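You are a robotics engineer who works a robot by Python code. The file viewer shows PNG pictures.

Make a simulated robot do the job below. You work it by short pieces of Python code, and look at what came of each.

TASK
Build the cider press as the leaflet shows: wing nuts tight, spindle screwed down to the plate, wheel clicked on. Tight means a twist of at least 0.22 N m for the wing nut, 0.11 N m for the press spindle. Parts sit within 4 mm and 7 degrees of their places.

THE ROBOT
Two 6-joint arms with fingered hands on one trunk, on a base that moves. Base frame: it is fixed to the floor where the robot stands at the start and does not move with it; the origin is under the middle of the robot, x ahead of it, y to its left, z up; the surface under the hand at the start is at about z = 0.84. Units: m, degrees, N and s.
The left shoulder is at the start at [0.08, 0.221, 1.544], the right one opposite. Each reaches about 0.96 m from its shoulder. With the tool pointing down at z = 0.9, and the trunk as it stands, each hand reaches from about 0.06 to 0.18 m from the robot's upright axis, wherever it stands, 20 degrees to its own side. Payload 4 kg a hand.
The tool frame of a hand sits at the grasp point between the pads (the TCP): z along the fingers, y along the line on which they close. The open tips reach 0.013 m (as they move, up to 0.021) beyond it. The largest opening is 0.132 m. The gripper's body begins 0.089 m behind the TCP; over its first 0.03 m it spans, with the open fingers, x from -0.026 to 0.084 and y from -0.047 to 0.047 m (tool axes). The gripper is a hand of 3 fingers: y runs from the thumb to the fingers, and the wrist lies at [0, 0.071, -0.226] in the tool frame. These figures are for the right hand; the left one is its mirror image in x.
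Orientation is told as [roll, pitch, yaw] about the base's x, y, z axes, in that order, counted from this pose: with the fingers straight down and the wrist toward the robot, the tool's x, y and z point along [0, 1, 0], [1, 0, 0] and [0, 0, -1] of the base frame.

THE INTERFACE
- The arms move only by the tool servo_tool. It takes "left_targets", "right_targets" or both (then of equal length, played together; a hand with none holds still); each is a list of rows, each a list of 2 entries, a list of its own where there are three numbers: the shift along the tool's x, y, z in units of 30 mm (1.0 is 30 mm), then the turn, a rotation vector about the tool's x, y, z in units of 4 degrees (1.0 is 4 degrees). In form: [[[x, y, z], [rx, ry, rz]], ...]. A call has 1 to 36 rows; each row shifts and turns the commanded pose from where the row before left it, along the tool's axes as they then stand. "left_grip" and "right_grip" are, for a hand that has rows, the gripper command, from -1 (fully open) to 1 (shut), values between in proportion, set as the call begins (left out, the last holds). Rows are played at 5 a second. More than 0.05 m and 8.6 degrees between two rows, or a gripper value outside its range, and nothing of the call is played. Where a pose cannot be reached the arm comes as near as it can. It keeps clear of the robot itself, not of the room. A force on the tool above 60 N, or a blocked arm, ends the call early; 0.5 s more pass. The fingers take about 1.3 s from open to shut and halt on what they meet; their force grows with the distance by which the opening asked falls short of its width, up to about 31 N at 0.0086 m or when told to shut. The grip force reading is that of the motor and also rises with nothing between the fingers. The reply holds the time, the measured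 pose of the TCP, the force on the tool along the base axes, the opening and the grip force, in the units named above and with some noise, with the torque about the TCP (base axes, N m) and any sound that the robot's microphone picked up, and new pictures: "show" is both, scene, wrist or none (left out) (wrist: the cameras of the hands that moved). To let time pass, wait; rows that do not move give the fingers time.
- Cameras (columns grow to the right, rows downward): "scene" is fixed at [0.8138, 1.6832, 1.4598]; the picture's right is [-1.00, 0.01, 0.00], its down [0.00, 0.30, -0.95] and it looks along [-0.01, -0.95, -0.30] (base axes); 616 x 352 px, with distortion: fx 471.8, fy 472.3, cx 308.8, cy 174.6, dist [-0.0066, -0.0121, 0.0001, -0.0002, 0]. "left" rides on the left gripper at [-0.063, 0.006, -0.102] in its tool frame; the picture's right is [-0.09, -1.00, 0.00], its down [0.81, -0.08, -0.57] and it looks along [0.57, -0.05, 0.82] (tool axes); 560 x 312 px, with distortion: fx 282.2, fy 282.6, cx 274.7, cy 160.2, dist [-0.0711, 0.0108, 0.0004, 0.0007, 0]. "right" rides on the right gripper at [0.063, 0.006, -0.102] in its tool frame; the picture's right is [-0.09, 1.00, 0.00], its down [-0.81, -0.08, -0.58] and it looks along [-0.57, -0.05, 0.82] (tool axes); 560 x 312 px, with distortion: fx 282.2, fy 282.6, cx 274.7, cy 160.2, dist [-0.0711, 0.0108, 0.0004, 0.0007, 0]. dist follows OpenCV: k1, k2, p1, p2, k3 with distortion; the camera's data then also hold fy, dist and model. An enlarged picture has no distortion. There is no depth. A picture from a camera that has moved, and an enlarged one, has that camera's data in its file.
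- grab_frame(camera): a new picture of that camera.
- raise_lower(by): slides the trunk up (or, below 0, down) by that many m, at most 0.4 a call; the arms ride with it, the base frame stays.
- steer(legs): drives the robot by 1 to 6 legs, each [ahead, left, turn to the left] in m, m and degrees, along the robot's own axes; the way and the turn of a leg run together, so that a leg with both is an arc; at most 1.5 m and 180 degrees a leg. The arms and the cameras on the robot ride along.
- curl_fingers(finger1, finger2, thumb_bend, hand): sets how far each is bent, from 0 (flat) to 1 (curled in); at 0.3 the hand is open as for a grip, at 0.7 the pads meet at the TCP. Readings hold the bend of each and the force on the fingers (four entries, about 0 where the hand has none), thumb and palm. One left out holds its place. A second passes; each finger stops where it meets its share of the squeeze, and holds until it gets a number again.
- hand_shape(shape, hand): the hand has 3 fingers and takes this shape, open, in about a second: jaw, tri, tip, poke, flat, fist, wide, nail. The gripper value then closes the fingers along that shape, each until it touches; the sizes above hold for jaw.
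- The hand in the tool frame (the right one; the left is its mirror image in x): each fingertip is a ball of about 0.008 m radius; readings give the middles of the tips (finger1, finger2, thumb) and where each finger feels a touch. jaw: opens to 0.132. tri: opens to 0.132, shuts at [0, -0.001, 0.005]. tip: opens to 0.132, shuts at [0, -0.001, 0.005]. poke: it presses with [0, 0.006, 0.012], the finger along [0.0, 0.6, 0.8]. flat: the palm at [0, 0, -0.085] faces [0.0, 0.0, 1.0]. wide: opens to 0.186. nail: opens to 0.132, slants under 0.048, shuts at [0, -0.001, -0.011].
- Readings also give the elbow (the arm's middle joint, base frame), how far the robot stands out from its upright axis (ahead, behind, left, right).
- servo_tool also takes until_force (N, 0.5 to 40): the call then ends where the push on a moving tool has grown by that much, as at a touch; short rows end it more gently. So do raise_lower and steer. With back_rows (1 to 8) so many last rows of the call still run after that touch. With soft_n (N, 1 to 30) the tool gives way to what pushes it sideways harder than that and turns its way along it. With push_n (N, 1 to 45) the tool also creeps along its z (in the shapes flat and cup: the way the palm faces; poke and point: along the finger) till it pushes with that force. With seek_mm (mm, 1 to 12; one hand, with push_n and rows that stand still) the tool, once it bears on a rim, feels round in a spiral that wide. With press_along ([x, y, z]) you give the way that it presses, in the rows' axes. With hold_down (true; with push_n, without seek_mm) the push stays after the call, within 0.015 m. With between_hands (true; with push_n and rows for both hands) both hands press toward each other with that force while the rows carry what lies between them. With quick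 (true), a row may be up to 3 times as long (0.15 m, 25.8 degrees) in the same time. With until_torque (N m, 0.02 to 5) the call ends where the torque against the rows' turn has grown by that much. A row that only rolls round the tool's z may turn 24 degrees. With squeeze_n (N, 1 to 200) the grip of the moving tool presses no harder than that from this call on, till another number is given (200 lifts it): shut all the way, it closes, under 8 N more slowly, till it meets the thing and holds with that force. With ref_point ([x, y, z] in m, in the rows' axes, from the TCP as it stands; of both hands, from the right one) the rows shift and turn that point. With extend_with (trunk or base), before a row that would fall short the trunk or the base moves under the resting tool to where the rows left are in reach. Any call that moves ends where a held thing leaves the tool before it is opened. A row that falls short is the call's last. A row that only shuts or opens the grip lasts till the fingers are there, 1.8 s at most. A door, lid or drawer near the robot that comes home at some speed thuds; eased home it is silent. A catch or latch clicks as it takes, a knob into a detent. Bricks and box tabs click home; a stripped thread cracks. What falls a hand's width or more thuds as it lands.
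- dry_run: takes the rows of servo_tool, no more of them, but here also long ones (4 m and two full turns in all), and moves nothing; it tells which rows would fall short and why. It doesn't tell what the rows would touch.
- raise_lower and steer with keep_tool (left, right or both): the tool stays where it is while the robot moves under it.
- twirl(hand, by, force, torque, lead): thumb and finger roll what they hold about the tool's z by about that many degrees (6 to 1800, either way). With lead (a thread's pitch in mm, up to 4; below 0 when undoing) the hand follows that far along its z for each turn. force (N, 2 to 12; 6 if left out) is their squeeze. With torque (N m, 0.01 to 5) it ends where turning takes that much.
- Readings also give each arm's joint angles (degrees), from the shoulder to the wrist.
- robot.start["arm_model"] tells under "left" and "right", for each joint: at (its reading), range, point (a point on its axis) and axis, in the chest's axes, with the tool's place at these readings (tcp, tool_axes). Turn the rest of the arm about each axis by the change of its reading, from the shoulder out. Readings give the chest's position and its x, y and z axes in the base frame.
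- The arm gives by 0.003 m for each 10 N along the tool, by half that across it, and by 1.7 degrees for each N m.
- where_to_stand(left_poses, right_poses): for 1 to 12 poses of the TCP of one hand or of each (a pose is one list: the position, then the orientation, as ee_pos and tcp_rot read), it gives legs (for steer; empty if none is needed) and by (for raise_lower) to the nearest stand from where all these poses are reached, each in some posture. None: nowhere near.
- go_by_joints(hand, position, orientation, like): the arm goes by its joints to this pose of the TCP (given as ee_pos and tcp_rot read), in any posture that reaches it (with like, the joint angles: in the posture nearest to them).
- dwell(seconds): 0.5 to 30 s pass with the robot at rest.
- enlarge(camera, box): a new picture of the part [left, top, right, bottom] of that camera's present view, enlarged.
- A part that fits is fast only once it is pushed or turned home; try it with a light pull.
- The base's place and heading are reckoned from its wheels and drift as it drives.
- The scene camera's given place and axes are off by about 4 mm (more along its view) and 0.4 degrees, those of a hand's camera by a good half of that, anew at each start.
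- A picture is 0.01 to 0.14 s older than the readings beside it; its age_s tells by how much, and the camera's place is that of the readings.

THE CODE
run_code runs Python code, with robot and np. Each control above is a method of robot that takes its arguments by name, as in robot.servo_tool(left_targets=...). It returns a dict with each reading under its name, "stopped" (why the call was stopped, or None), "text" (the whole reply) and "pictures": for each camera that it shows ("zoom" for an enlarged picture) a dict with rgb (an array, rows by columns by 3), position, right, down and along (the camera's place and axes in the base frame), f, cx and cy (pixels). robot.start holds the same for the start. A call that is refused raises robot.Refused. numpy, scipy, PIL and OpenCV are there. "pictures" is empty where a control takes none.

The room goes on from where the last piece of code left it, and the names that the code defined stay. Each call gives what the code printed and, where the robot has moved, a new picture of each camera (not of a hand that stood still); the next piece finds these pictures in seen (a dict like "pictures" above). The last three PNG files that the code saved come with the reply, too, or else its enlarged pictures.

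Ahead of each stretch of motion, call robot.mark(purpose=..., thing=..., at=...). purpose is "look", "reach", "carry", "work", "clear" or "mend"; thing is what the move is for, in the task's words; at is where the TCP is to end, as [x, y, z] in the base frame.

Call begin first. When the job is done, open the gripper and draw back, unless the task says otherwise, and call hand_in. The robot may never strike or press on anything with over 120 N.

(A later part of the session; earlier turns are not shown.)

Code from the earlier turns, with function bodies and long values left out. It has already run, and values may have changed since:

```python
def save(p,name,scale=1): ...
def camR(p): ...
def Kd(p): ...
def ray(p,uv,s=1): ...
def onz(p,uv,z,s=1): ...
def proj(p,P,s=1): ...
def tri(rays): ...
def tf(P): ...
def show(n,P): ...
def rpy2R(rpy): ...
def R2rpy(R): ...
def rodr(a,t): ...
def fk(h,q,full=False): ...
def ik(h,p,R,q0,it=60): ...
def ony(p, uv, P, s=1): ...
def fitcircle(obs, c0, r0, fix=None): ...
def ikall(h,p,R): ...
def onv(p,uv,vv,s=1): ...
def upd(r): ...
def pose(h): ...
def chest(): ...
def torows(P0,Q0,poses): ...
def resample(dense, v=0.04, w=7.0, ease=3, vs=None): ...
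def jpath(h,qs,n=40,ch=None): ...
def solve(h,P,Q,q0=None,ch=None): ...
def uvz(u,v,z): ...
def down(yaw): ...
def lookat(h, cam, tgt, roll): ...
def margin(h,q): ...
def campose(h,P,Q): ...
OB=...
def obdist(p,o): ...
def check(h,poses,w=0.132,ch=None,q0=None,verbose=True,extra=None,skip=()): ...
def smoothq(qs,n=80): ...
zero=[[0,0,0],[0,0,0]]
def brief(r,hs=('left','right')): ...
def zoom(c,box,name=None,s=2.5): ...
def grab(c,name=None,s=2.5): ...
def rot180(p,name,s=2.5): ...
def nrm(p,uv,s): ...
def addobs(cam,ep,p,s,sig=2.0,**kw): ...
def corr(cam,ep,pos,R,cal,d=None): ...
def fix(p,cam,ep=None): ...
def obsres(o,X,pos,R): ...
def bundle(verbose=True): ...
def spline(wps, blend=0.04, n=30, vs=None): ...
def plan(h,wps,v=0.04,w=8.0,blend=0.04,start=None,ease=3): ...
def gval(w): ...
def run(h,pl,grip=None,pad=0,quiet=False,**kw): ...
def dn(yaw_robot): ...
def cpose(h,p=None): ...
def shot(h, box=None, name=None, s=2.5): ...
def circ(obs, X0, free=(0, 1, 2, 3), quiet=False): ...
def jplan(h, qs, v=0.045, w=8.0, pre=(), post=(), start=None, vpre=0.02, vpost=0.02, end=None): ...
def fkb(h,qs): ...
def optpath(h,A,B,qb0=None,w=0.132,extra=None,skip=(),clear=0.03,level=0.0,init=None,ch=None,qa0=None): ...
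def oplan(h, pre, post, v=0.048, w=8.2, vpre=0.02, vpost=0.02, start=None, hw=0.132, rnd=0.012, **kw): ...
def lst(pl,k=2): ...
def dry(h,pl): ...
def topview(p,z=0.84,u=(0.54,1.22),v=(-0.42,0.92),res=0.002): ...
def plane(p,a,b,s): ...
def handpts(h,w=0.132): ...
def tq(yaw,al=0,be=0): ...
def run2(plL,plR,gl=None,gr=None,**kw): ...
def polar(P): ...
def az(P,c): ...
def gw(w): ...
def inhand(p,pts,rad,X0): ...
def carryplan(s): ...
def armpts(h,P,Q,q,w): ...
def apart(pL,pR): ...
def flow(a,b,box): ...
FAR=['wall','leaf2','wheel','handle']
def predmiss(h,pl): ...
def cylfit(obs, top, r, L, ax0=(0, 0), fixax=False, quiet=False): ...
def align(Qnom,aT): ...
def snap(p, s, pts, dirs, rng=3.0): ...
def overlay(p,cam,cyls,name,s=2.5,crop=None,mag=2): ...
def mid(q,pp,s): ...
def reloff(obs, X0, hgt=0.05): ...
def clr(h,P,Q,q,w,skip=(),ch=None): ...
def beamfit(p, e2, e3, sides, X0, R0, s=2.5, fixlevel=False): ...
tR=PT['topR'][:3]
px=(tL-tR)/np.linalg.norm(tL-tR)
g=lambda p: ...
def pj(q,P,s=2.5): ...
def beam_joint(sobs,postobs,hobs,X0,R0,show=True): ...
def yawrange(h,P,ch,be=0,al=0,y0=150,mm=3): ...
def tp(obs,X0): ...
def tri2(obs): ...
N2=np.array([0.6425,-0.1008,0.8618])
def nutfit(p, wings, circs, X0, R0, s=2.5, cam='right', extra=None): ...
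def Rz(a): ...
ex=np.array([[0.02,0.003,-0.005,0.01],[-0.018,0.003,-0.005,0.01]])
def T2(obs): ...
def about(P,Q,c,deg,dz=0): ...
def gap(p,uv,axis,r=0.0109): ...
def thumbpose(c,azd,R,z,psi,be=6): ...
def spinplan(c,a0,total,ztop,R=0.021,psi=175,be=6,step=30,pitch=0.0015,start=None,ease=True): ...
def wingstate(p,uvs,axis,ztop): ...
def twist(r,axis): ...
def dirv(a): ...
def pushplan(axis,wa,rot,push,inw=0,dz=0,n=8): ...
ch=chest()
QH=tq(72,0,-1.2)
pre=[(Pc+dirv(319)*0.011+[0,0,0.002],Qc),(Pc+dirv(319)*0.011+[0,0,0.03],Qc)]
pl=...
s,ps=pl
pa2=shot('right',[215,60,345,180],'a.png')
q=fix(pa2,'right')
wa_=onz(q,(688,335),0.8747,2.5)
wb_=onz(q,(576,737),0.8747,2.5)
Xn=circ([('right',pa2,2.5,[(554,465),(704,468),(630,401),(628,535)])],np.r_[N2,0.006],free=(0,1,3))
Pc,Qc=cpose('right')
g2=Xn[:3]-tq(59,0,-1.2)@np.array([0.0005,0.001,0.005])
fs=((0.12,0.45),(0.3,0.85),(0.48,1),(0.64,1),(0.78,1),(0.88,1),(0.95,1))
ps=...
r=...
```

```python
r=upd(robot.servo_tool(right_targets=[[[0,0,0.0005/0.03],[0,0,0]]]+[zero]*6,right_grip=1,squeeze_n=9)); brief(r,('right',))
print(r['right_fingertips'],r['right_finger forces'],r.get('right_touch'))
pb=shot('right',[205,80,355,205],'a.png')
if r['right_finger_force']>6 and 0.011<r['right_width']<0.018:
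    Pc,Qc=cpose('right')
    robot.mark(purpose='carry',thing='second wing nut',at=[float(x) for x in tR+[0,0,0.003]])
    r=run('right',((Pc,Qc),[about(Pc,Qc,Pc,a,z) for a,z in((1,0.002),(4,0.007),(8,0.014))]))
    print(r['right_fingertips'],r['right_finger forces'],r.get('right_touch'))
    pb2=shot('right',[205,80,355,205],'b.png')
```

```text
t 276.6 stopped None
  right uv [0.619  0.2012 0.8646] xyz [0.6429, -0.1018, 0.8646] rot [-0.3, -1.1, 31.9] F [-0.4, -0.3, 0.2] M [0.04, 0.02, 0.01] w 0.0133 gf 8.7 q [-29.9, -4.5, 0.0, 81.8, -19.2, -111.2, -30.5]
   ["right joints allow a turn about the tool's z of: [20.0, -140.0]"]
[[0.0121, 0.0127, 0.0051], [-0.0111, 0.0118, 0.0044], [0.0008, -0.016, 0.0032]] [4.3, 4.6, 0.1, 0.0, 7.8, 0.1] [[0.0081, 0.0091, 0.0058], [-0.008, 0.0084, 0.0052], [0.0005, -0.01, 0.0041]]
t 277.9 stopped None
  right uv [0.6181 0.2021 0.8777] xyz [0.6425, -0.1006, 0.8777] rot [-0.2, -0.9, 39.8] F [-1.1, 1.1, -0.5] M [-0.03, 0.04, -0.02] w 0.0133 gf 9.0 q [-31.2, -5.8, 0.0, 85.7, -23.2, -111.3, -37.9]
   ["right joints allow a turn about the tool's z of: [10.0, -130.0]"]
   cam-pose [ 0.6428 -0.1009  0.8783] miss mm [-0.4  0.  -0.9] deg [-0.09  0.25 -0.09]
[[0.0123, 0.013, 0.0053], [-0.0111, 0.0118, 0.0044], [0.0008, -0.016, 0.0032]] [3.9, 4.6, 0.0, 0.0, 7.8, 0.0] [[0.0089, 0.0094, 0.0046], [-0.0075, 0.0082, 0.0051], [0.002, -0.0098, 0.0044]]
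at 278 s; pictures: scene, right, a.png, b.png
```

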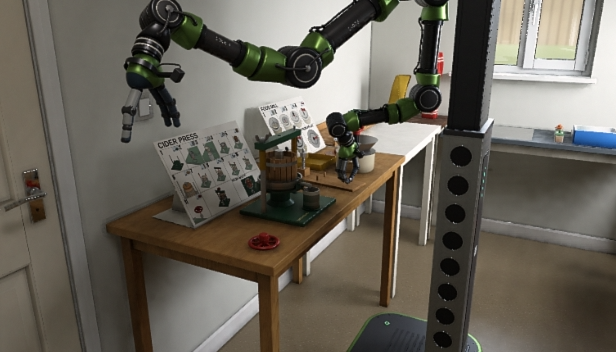

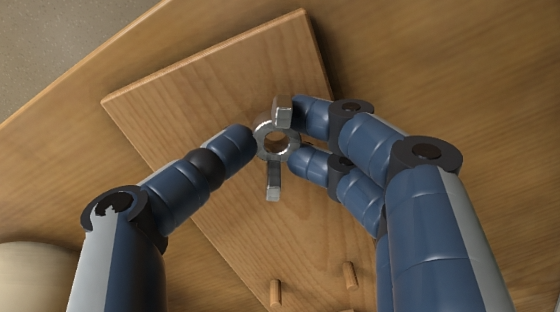

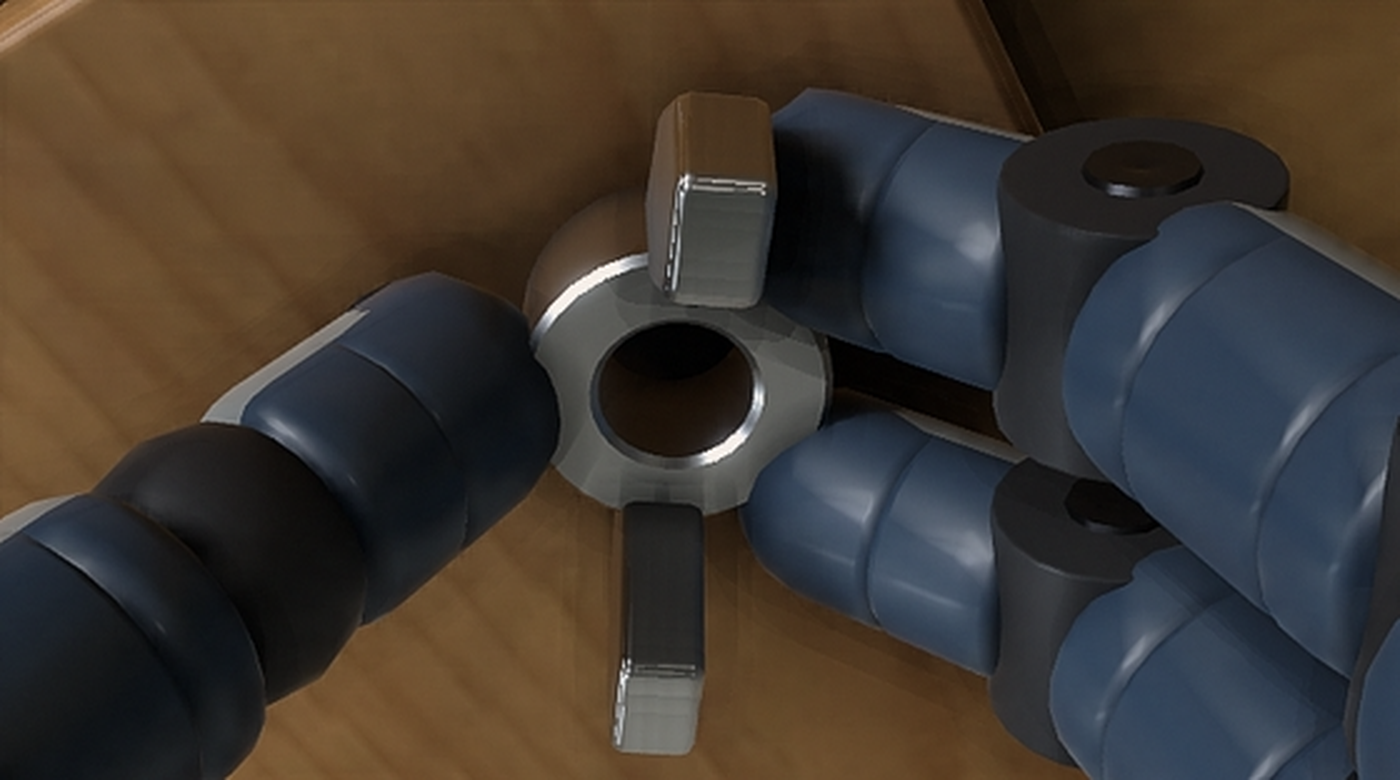

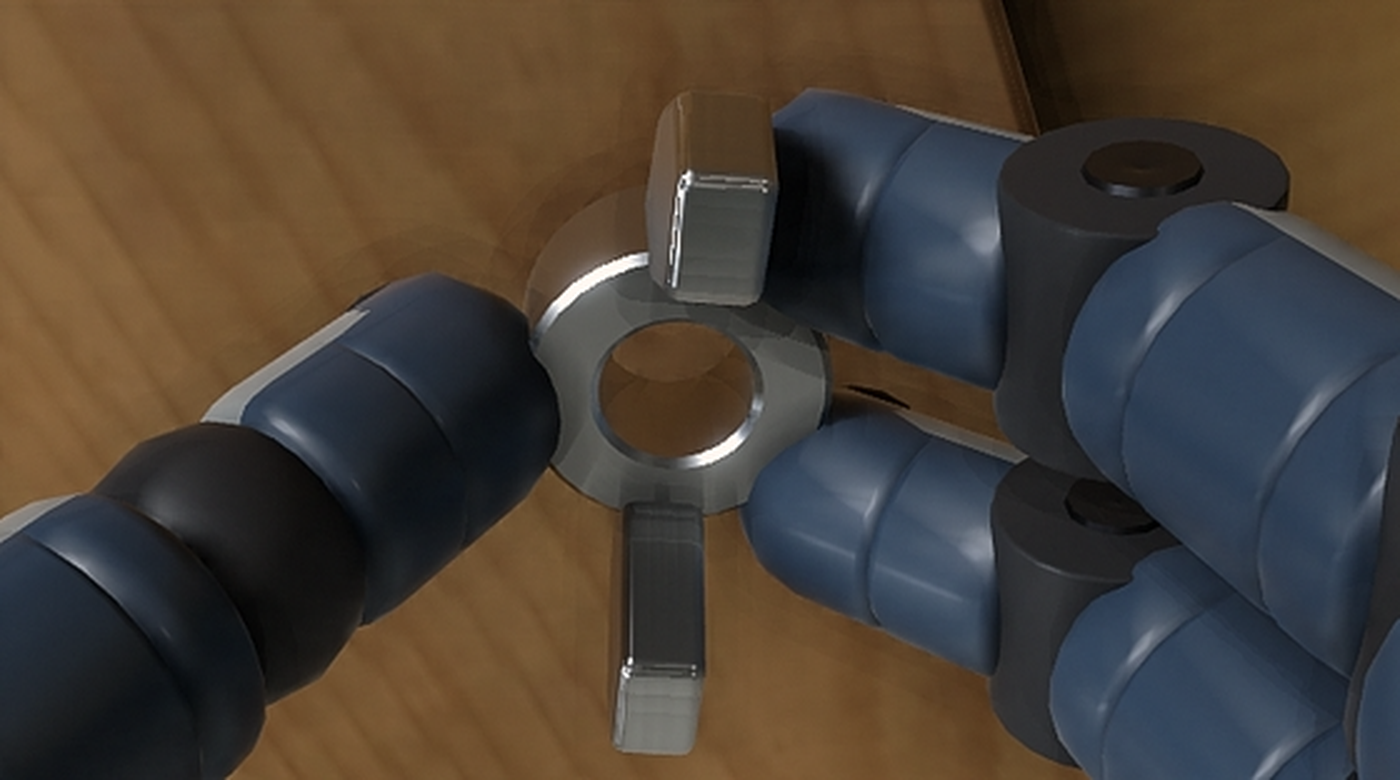

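```python
Pc,Qc=cpose('right')
cN,RN=nutfit(pb2,[(-1,(720,240)),(1,(657,712))],[(0.0061,0,[(589,395),(765,395),(680,317),(678,470)]),(0.0055,-0.0113,[(612,358),(668,381),(725,360)]),(0.0109,-0.0113,[(545,240),(590,204),(635,188)])],Pc+Qc@np.array([0,0.002,0.0025]),Rz(-35))
nT=Qc.T@(cN-Pc); RnT=Qc.T@RN; print(nT,RnT[:,2])
aN=-RnT[:,2]-np.array([0,0.004,0]); aN/=np.linalg.norm(aN); nB=nT+aN*0.0118
Qh=align(dn(202),aN)
tR=np.array([0.8507,0.0092,1.118])
Ph=tR+[0,0,0.007]-Qh@nB
print(tf(Ph),R2rpy(Qh))
plN=oplan('right',[],[(Ph+[0,0,0.016],Qh),(Ph,Qh)],hw=0.02,extra=ex,skip=FAR+['nut2'],vpre=0.02,vpost=0.012,start=(Pc,Qc),clear=0.03,init=uvz(0,-0.02,0.1),level=0.5)
check('right',plN[1][1:-3],w=0.02,extra=ex,skip=['nut2']); lst(plN,2); dry('right',plN)
print(yawrange('right',Ph+[0,0,-0.017],chest(),be=-3,y0=170))
```

```text
nut at [ 0.6437 -0.0998  0.8761] axis lean deg (u,v) [-0.3  2. ] wing az -34.5 rms 0.6
[0.0002 0.0015 0.0022] [ 0.0151  0.0447 -0.9989]
[0.7551 0.3952 1.1389] [  0.8651  -2.7924 174.9789]
right 17 rows; ik err 0.0000 margin 4 jump 8 q [ -40.   14.    0.  109.  -13.  -88. -164.] [('postR', (0.025, 16)), ('beamP', (0.03, 12)), ('board', (0.031, 0)), ('table', (0.041, 0)), ('slvR', (0.054, 11))]
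    [0.621 0.205 0.884] [-0. -1. 69.]
    [0.635 0.22  0.914] [-0. -1. 82.]
    [0.652 0.239 0.952] [-0. -0. 98.]
    [0.668 0.259 0.992] [ -0.  -0. 114.]
    [0.684 0.278 1.031] [ -0.  -0. 130.]
    [0.7   0.298 1.07 ] [  0.  -0. 145.]
    [0.717 0.319 1.108] [  0.  -0. 161.]
    [0.734 0.343 1.143] [  0.  -1. 177.]
    [0.75  0.373 1.161] [   1.   -1. -168.]
    [0.755 0.395 1.15 ] [   1.   -3. -158.]
    [0.755 0.395 1.139] [   1.   -3. -158.]
    [0.755 0.395 1.139] [   1.   -3. -158.]
dry: ['every row is in reach']
[(np.int64(205), [-39.0, 13.0, 0.0, 105.0, -8.0, -82.0, -167.0]), (np.int64(130), [-44.0, 21.0, 0.0, 93.0, -40.0, -111.0, -102.0])]
at 278 s; pictures: scene
```

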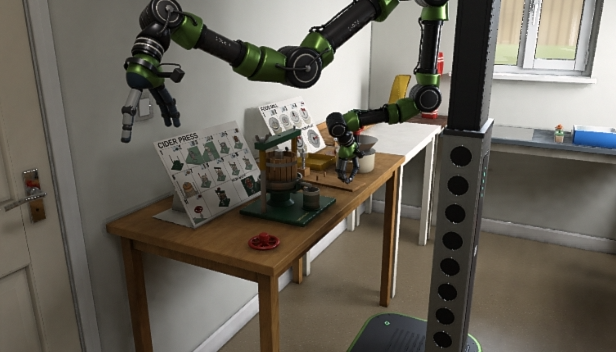

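```python
r=run('right',plN)
print(r['right_fingertips'],r['right_finger forces'],r.get('right_touch'))
pd1=shot('right',[205,60,365,205],'a.png')
sd1=zoom('scene',[276,112,312,136],'b.png')
```

```text
t 283.3 stopped None
  right uv [0.7551 0.3941 1.1418] xyz [0.8517, 0.0084, 1.1418] rot [0.4, -2.5, 175.1] F [0.2, 0.5, -1.0] M [0.01, 0.03, 0.0] w 0.0141 gf 9.1 q [-40.0, 13.3, 0.0, 108.3, -11.1, -85.4, -165.0]
   ["right joints allow a turn about the tool's z of: [70.0, 0.0]"]
   cam-pose [0.8517 0.0084 1.1419] miss mm [-0.6 -1.   2.9] deg [ 0.4  -0.36  0.  ]
[[0.0127, 0.0115, 0.0052], [-0.0111, 0.0118, 0.0044], [0.0008, -0.016, 0.0032]] [5.0, 4.4, 0.0, 0.0, 8.7, 0.1] [[0.0077, 0.0078, 0.005], [-0.0082, 0.0073, 0.0046], [0.0013, -0.0094, 0.0039]]
at 283 s; pictures: scene, right, a.png, b.png
```

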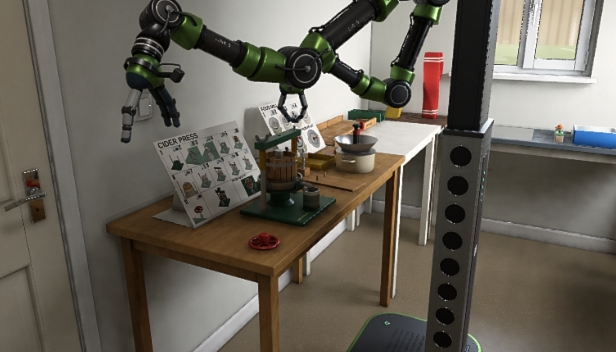

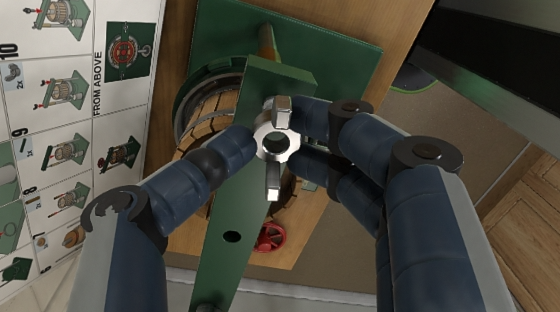

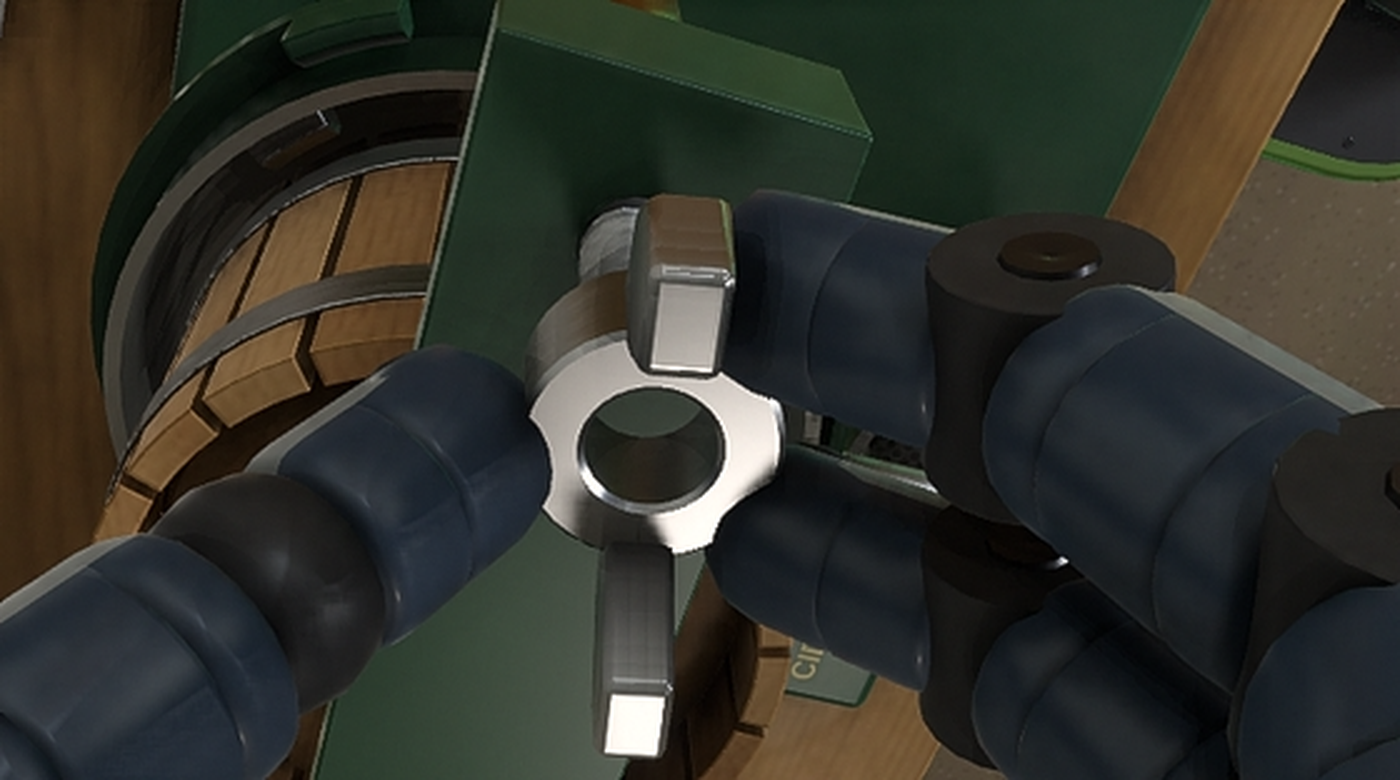

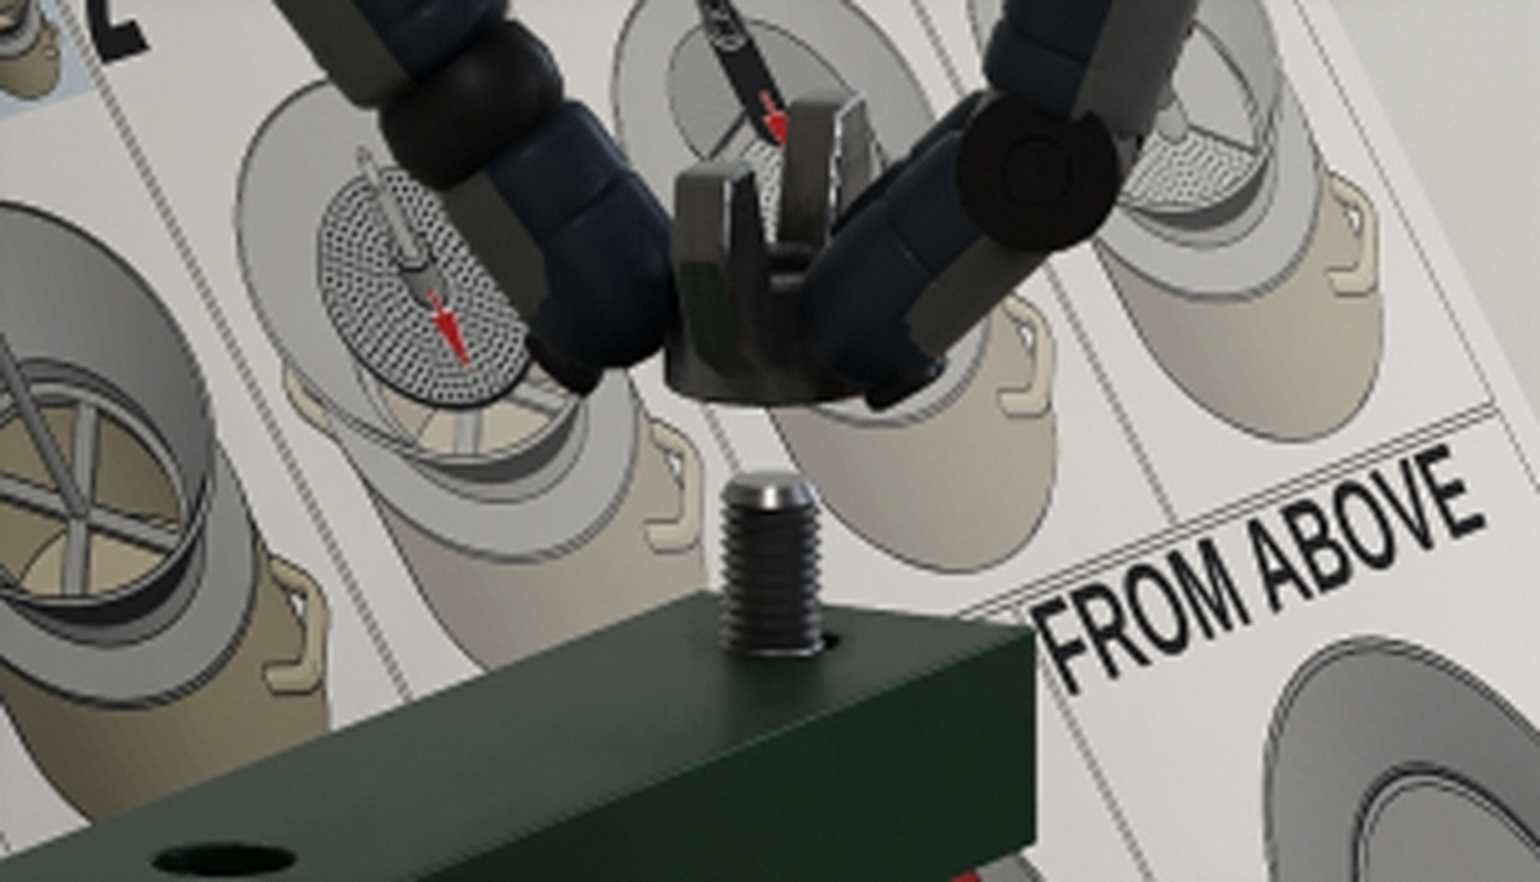

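```python
c1,e=T2([('right',pd1,(497,27)),('scene',sd1,(705,590))]); print('c1',c1,e)
c2,e=T2([('right',pd1,(873,138)),('scene',sd1,(1037,628))]); print('c2',c2,e,np.linalg.norm(c1-c2))
wn,e=T2([('right',pd1,(688,325)),('scene',sd1,(826,99))]); print('wn',wn,e)
wf,e=T2([('right',pd1,(634,724)),('scene',sd1,(713,168))]); print('wf',wf,e,np.linalg.norm(wn-wf),(wn+wf)/2)
Pc,Qc=cpose('right')
cN,RN=nutfit(pd1,[(-1,(688,325)),(1,(634,724))],[(0.0061,0,[(577,452),(726,450),(652,385),(650,517)]),(0.0055,-0.0113,[(600,418),(645,438),(695,418)]),(0.0109,-0.0113,[(545,318),(580,288),(620,272)])],(wn+wf)/2-[0,0,0.0129],Rz(104))
qs=fix(sd1,'scene'); qh=fix(pd1,'right'); zc=(c1[2]+c2[2])/2
print('corners by hand cam',onz(qh,(497,27),zc,2.5),onz(qh,(873,138),zc,2.5))
pb_=circ([('right',pd1,2.5,[(581,240),(592,220),(612,209),(640,207)])],np.r_[tR[:2],zc+0.0005,0.005],free=(0,1))
hole=(c1+c2)/2+px*0.0181; print('hole',hole)
v=mid(qs,snap(sd1,2.5,[(722,635),(823,635)],[(1,0)]*2),2.5); o=qs['position']; print('post by scene',o+v*(hole[1]-o[1])/v[1])
o,v=ray(qs,snap(sd1,2.5,[(664,370)],[(1,0)])[0],2.5); print('nut left edge',o+v*(cN[1]-o[1])/v[1]-[0.0109,0,0])
nb=cN-RN[:,2]*0.0118; print('nut bottom',nb,'post-nut by hand cam',((pb_[:3]-nb)*1000).round(1))
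```

```text
c1 [ 0.8583 -0.0167  1.1016] [0.0003 0.0003]
c2 [0.825  0.0007 1.1014] [0. 0.] 0.03757024890944739
wn [ 0.8454 -0.0083  1.1522] [0.0001 0.0001]
wf [0.8556 0.0264 1.1517] [0.0002 0.0002] 0.036178170843446225 [0.8505 0.009  1.152 ]
nut at [0.8502 0.0087 1.1394] axis lean deg (u,v) [0.4 0.6] wing az 100.7 rms 0.5
corners by hand cam [ 0.8586 -0.0167  1.1015] [0.8251 0.0007 1.1015]
fit [0.8508 0.0076 1.102  0.005 ] uv [0.7546 0.393 ] rms px 0.4
hole [0.8501 0.0081 1.1015]
post by scene [0.8506 0.0081 1.1023]
nut left edge [0.8503 0.0087 1.1287]
nut bottom [0.8501 0.0087 1.1276] post-nut by hand cam [  0.7  -1.1 -25.6]
at 283 s; pictures: none, as the robot has not moved
```

```python
Pn=Pc+np.array([0.0005,-0.0008,0])
zs=[0.002,0.005,0.0075,0.009,0.0105,0.012,0.014,0.016,0.0175,0.0185,0.0195,0.0205,0.0215,0.0225]
r=run('right',((Pc,Qc),[(Pn+[0,0,-z],Qc) for z in zs]),until_force=5)
print(r['right_fingertips'],r['right_finger forces'],r.get('right_touch'))
pd2=shot('right',[205,60,365,205],'a.png')
sd2=zoom('scene',[276,112,312,136],'b.png')
```

```text
t 286.5 stopped stopped in row 14 (right hand): the force on the tool changed by as much as was asked; the commanded pose now lies on the row's line, as far along as the tool got
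  right uv [0.7558 0.3929 1.1223] xyz [0.8518, 0.007, 1.1223] rot [0.4, -2.5, 175.1] F [-0.2, 3.4, 0.5] M [-0.01, -0.04, -0.03] w 0.0137 gf 9.2 q [-39.7, 12.1, 0.0, 106.3, -11.0, -82.3, -164.6]
   ["right joints allow a turn about the tool's z of: [70.0, 0.0]", "stopped in row 14 (right hand): the force on the tool changed by as much as was asked; the commanded pose now lies on the row's line, as far along as the tool got"]
   cam-pose [0.8512 0.0068 1.1226] miss mm [-1.  -0.8  3.3] deg [0.02 0.03 0.02]
[[0.0119, 0.0127, 0.0049], [-0.0124, 0.0128, 0.0048], [0.0003, -0.0158, 0.0036]] [5.3, 5.3, 0.0, 0.2, 8.7, 0.1] [[0.0093, 0.0074, 0.0047], [-0.008, 0.0085, 0.0059], [0.001, -0.0103, 0.0044]]
at 287 s; pictures: scene, right, a.png, b.png
```

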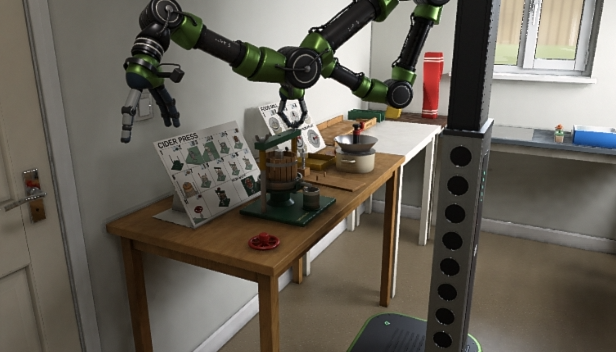

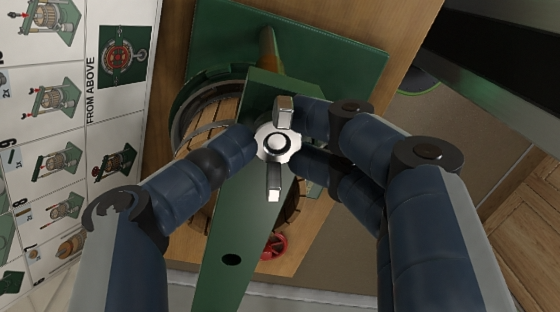

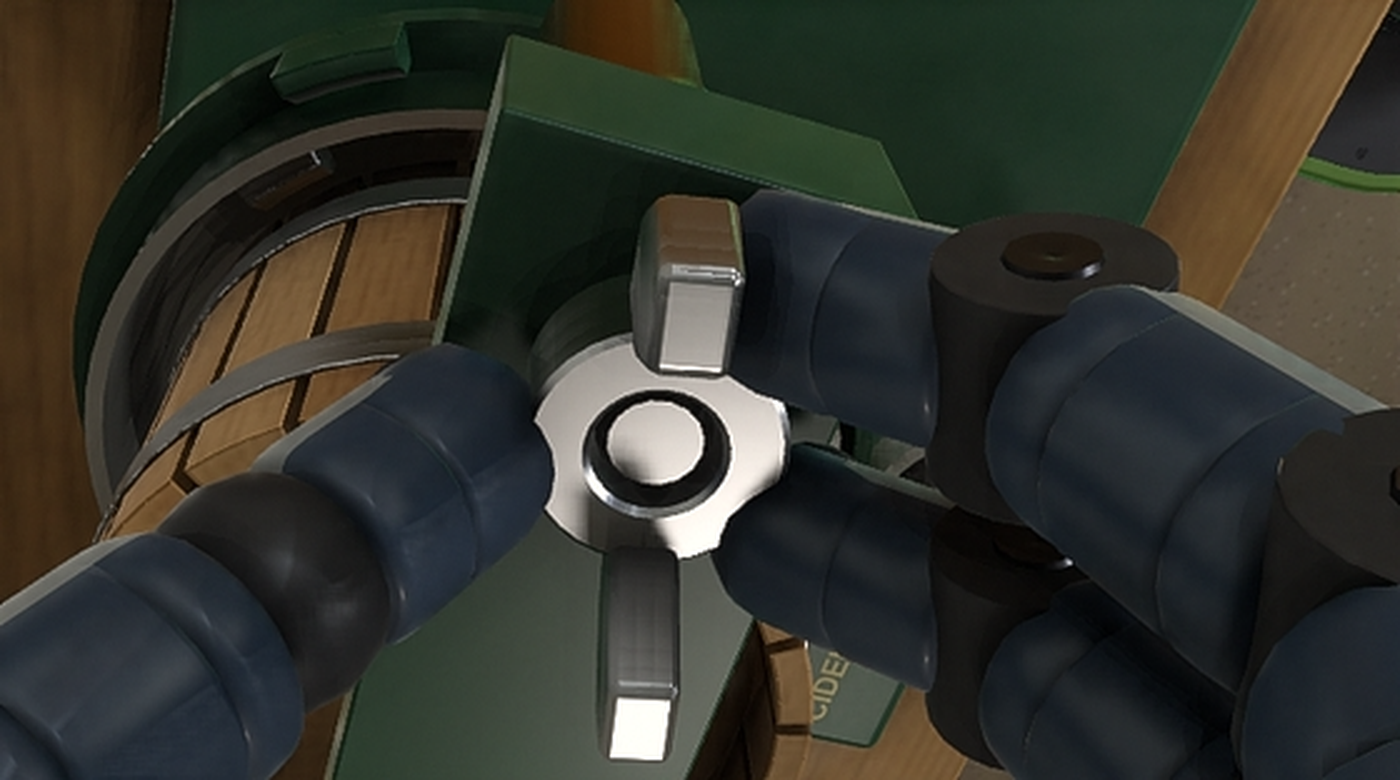

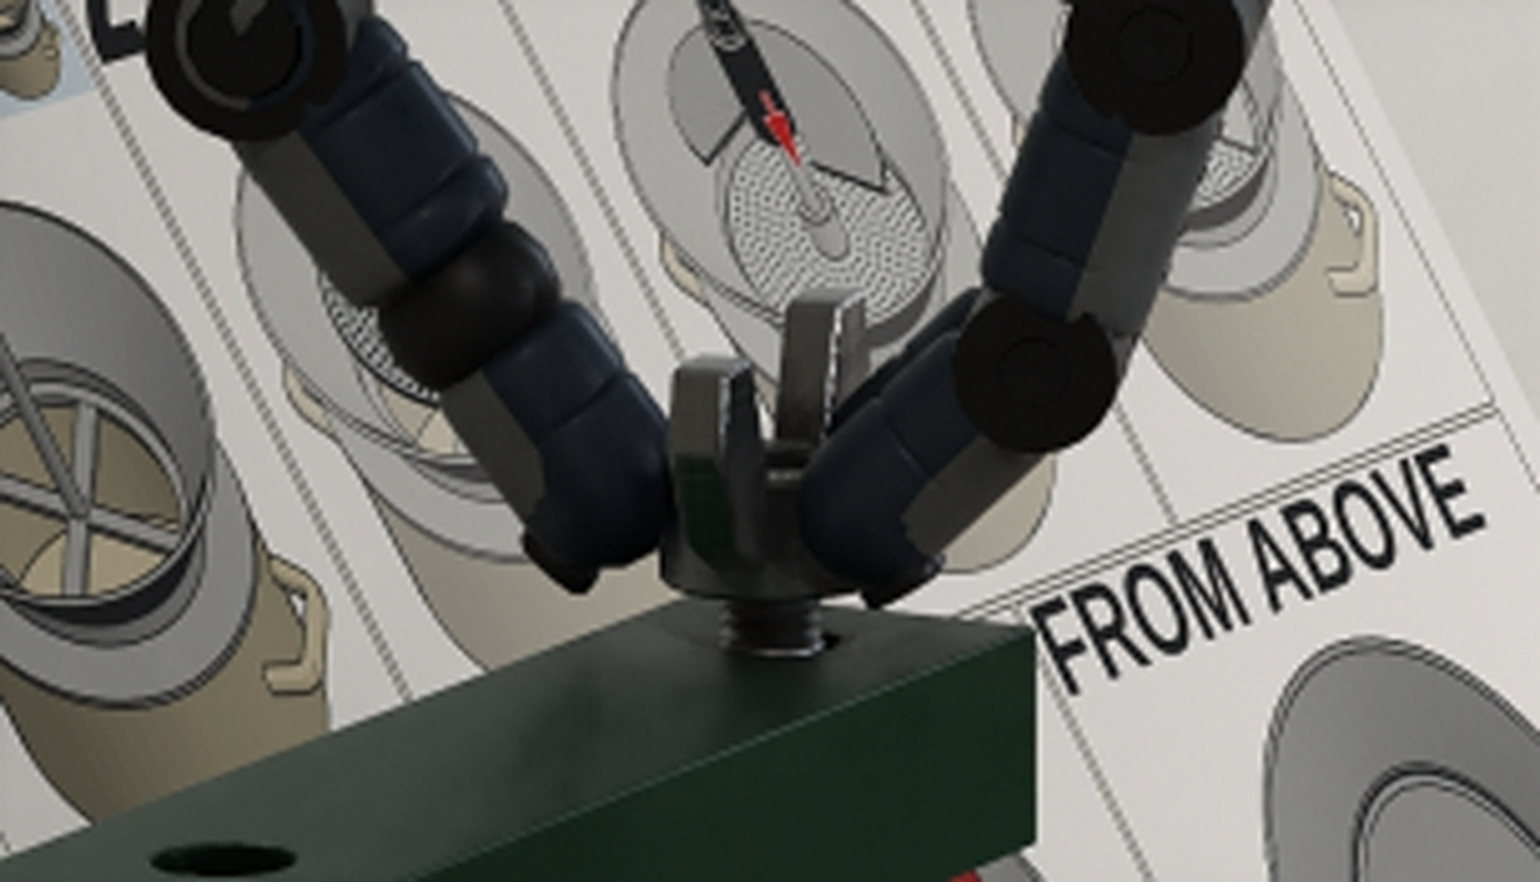

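```python
Pc,Qc=cpose('right')
axR=Pc+Qc@np.array([0.0001,0.0019,0.0022])+np.array([0,0.0004,0]); print(axR)
angs=[2,6,12,19,26,33,40,47,54,60,64,66]
ps=[about(Pc+np.array([0,0.0004,0]),Qc,axR,-a,-0.0015*a/360) for a in angs]
check('right',ps,w=0.02,skip=['postR','slvR']); 
if dry('right',((Pc,Qc),ps)):
    robot.mark(purpose='work',thing='second wing nut',at=[float(x) for x in ps[-1][0]])
    r=run('right',((Pc,Qc),ps),push_n=4,until_torque=0.2)
    print(r['right_fingertips'],r['right_finger forces'],r.get('right_touch'))
    pd3=shot('right',[205,80,355,205],'a.png')
    sd3=zoom('scene',[276,112,312,136],'b.png')
```

```text
[0.8492 0.0072 1.1205]
right 12 rows; ik err 0.0001 margin 7 jump 7 q [ -44.   20.    0.   95.  -40. -108. -107.] [('beamP', (0.006, 11)), ('basket', (0.079, 9)), ('pegS', (0.092, 11)), ('nutL', (0.15, 11)), ('plat', (0.151, 0))]
dry: ['every row is in reach']
t 289.3 stopped None
  right uv [0.7549 0.3917 1.1202] xyz [0.8504, 0.0063, 1.1202] rot [0.3, -2.4, 109.1] F [-0.3, 1.1, 3.2] M [0.05, -0.01, -0.01] w 0.0138 gf 9.1 q [-44.4, 19.6, 0.0, 95.5, -40.0, -108.7, -107.4]
   ["right joints allow a turn about the tool's z of: [10.0, -70.0]"]
   cam-pose [0.8505 0.0065 1.1204] miss mm [ 0.5  1.1 -2. ] deg [-0.05 -0.1   0.11]
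[[0.0124, 0.0117, 0.005], [-0.0124, 0.0128, 0.0048], [0.0003, -0.0158, 0.0036]] [7.2, 5.4, 0.0, 0.1, 8.2, 0.1] [[0.0096, 0.008, 0.0052], [-0.0094, 0.008, 0.0049], [0.0005, -0.009, 0.0045]]
at 289 s; pictures: scene, right, a.png, b.png
```

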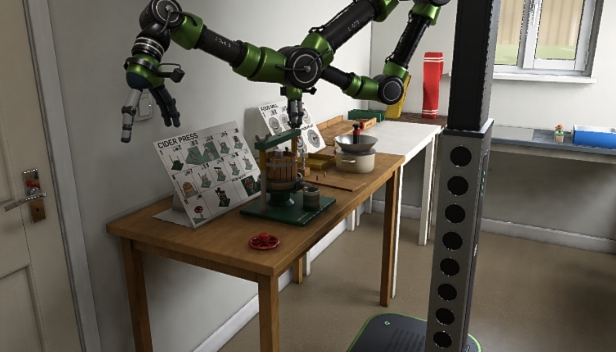

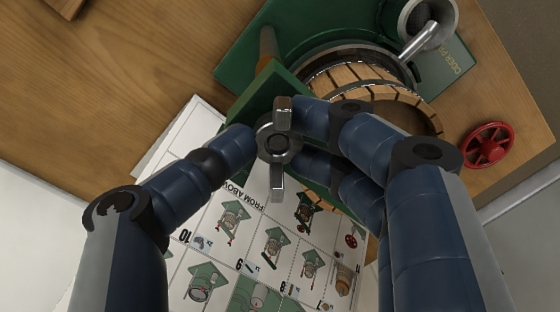

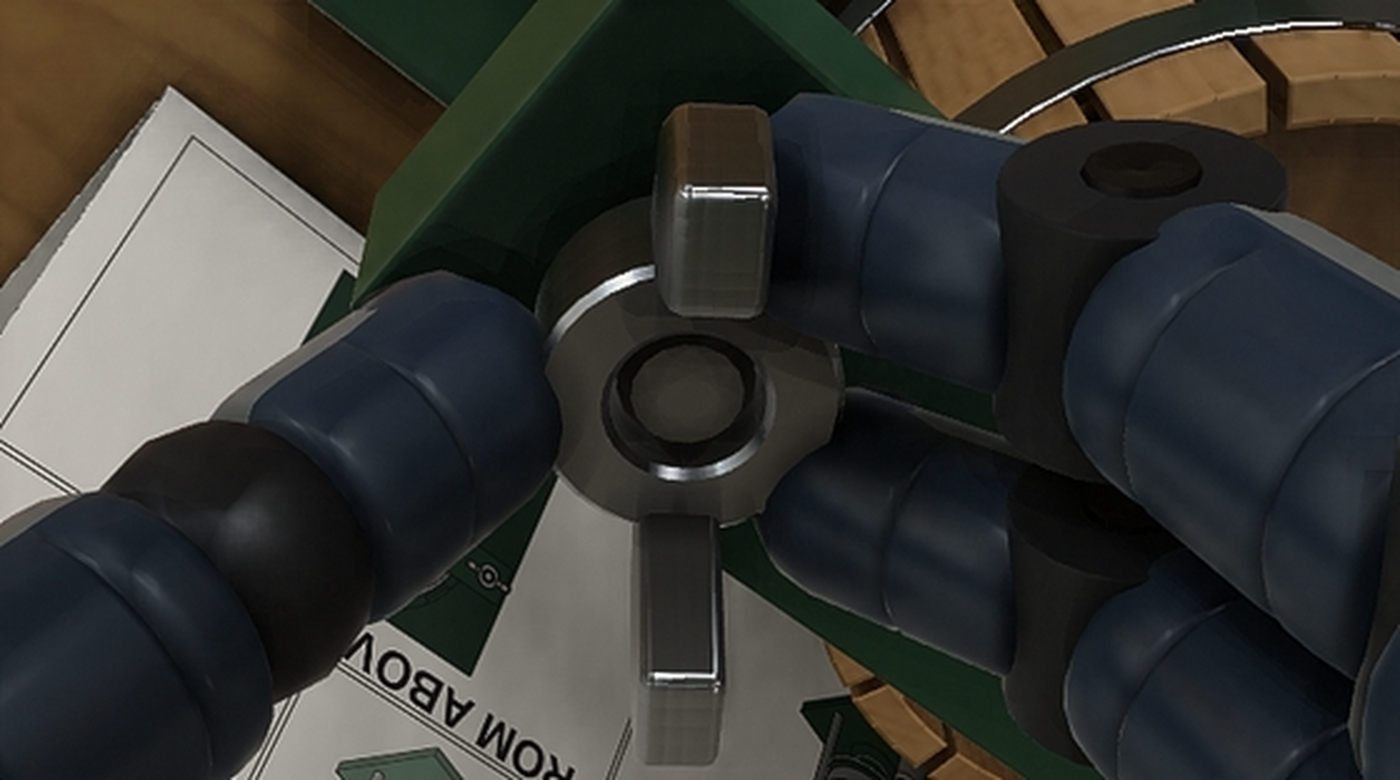

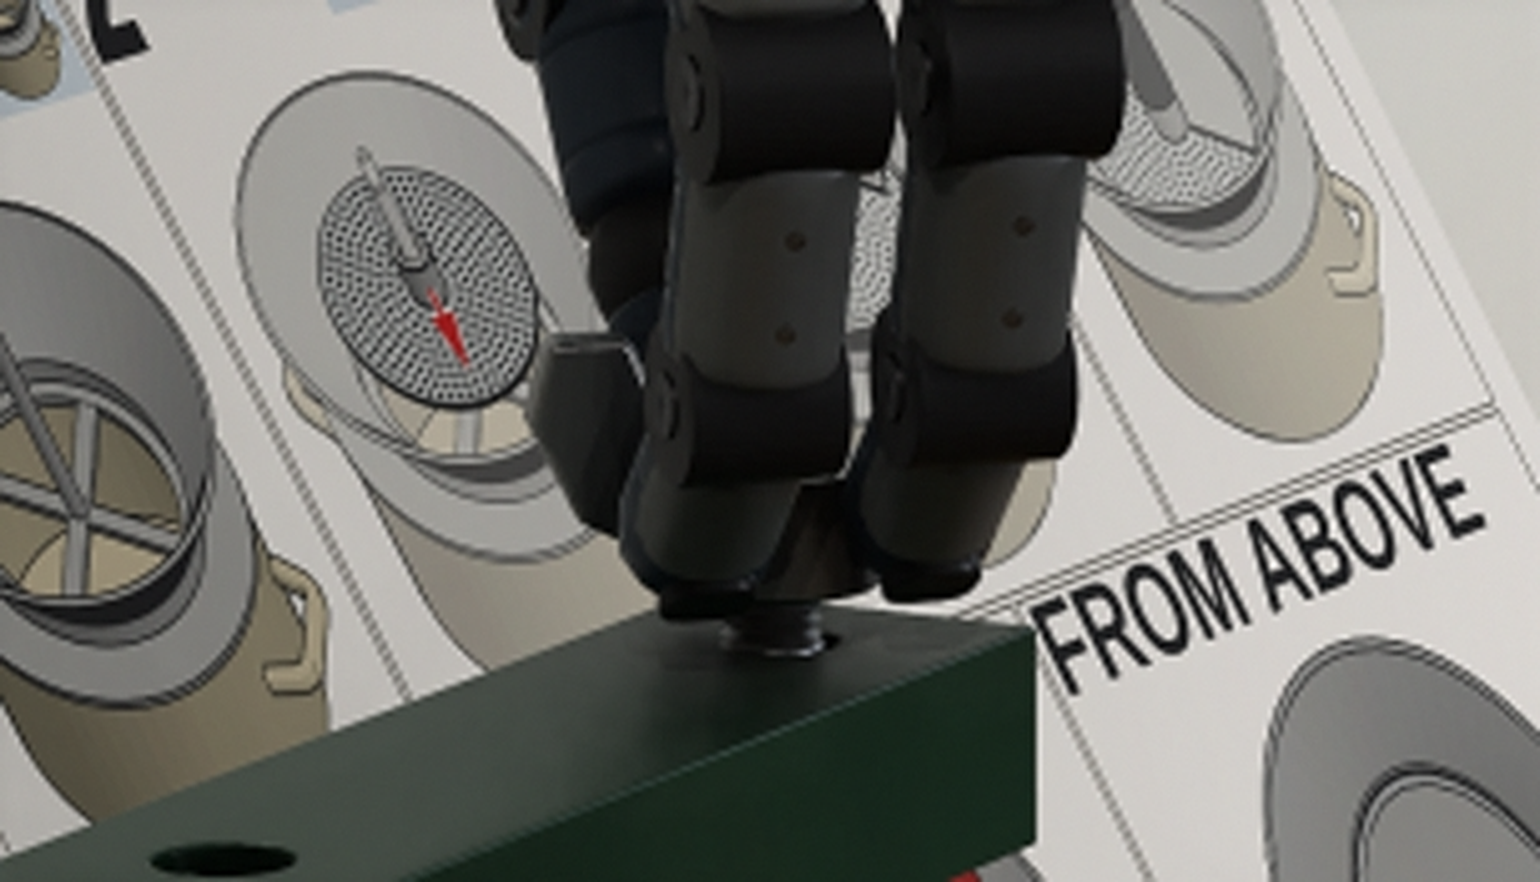

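```python
Pc,Qc=cpose('right')
cN,RN=nutfit(pd3,[(-1,(718,252)),(1,(680,724))],[(0.0061,0,[(601,408),(776,406),(690,332),(690,482)]),(0.0109,0,[(548,345),(640,265),(845,400),(620,518)])],np.array([0.85,0.008,1.119]),Rz(37))
cR=np.array([(cN[0]+0.8504)/2,(cN[1]+0.0078)/2,cN[2]]); print(cR)
ps=[]; a0=316
for k,(da,R,dz,psi,be) in enumerate([(0,0.033,0.000,136,-2),(4,0.028,0.004,139,0),(16,0.023,0.007,145,2),(36,0.021,0.008,152,4),(60,0.021,0.008,159,5),(85,0.021,0.008,166,6),(112,0.021,0.0078,171,6),(140,0.021,0.0076,174,6),(170,0.021,0.0074,175,6)]):
    ps.append(thumbpose(cR,a0-da,R,cR[2]+dz,psi,be))
das=list(np.arange(200,801,30))+[822,835,840]
for da in das: ps.append(thumbpose(cR,a0-da,0.021,cR[2]+0.0078-0.0015*(da-60)/360,175))
plS=((Pc,Qc),[(Pc,Qc)]*2+ps); print(len(plS[1]))
check('right',ps,w=0.05,skip=['postR','slvR'])
if dry('right',plS):
    robot.mark(purpose='work',thing='second wing nut',at=[float(x) for x in plS[1][-1][0]])
    r=run('right',plS,grip=gw(0.05))
    print(r['right_fingertips'],r['right_finger forces'],r.get('right_touch'))
    pd4=shot('right',None,'a.png')
    sd4=zoom('scene',[276,112,312,136],'b.png')
```

```text
nut at [0.8503 0.0089 1.1184] axis lean deg (u,v) [-0.  -1.1] wing az 37.5 rms 1.2
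[0.8503 0.0084 1.1184]
35
right 33 rows; ik err 0.0002 margin 6 jump 5 q [ -51.    5.    0.  113.  -36.  -89. -133.] [('beamP', (0.009, 0)), ('basket', (0.078, 23)), ('pegS', (0.085, 0)), ('nutL', (0.144, 0)), ('plat', (0.15, 22))]
dry: ['every row is in reach']
t 298.6 stopped None
  right uv [0.7029 0.3894 1.1261] xyz [0.8031, 0.0278, 1.1261] rot [0.1, 5.6, 147.8] F [0.6, -2.6, -0.1] M [-0.02, 0.0, -0.05] w 0.0483 gf 0.0 q [-51.1, 5.4, 0.0, 113.5, -36.6, -89.3, -133.3]
   ["right joints allow a turn about the tool's z of: [40.0, -40.0]"]
   cam-pose [0.8027 0.0276 1.1256] miss mm [ 1.2 -2.5  1.1] deg [ 0.11  0.35 -0.17]
[[0.0121, 0.0324, 0.0053], [-0.0125, 0.0318, 0.0052], [0.0007, -0.0319, 0.004]] [0.0, 0.1, 0.0, 0.1, 2.0, 0.0] [None, None, [-0.0086, -0.0346, 0.0014]]
at 299 s; pictures: scene, right, a.png, b.png
```

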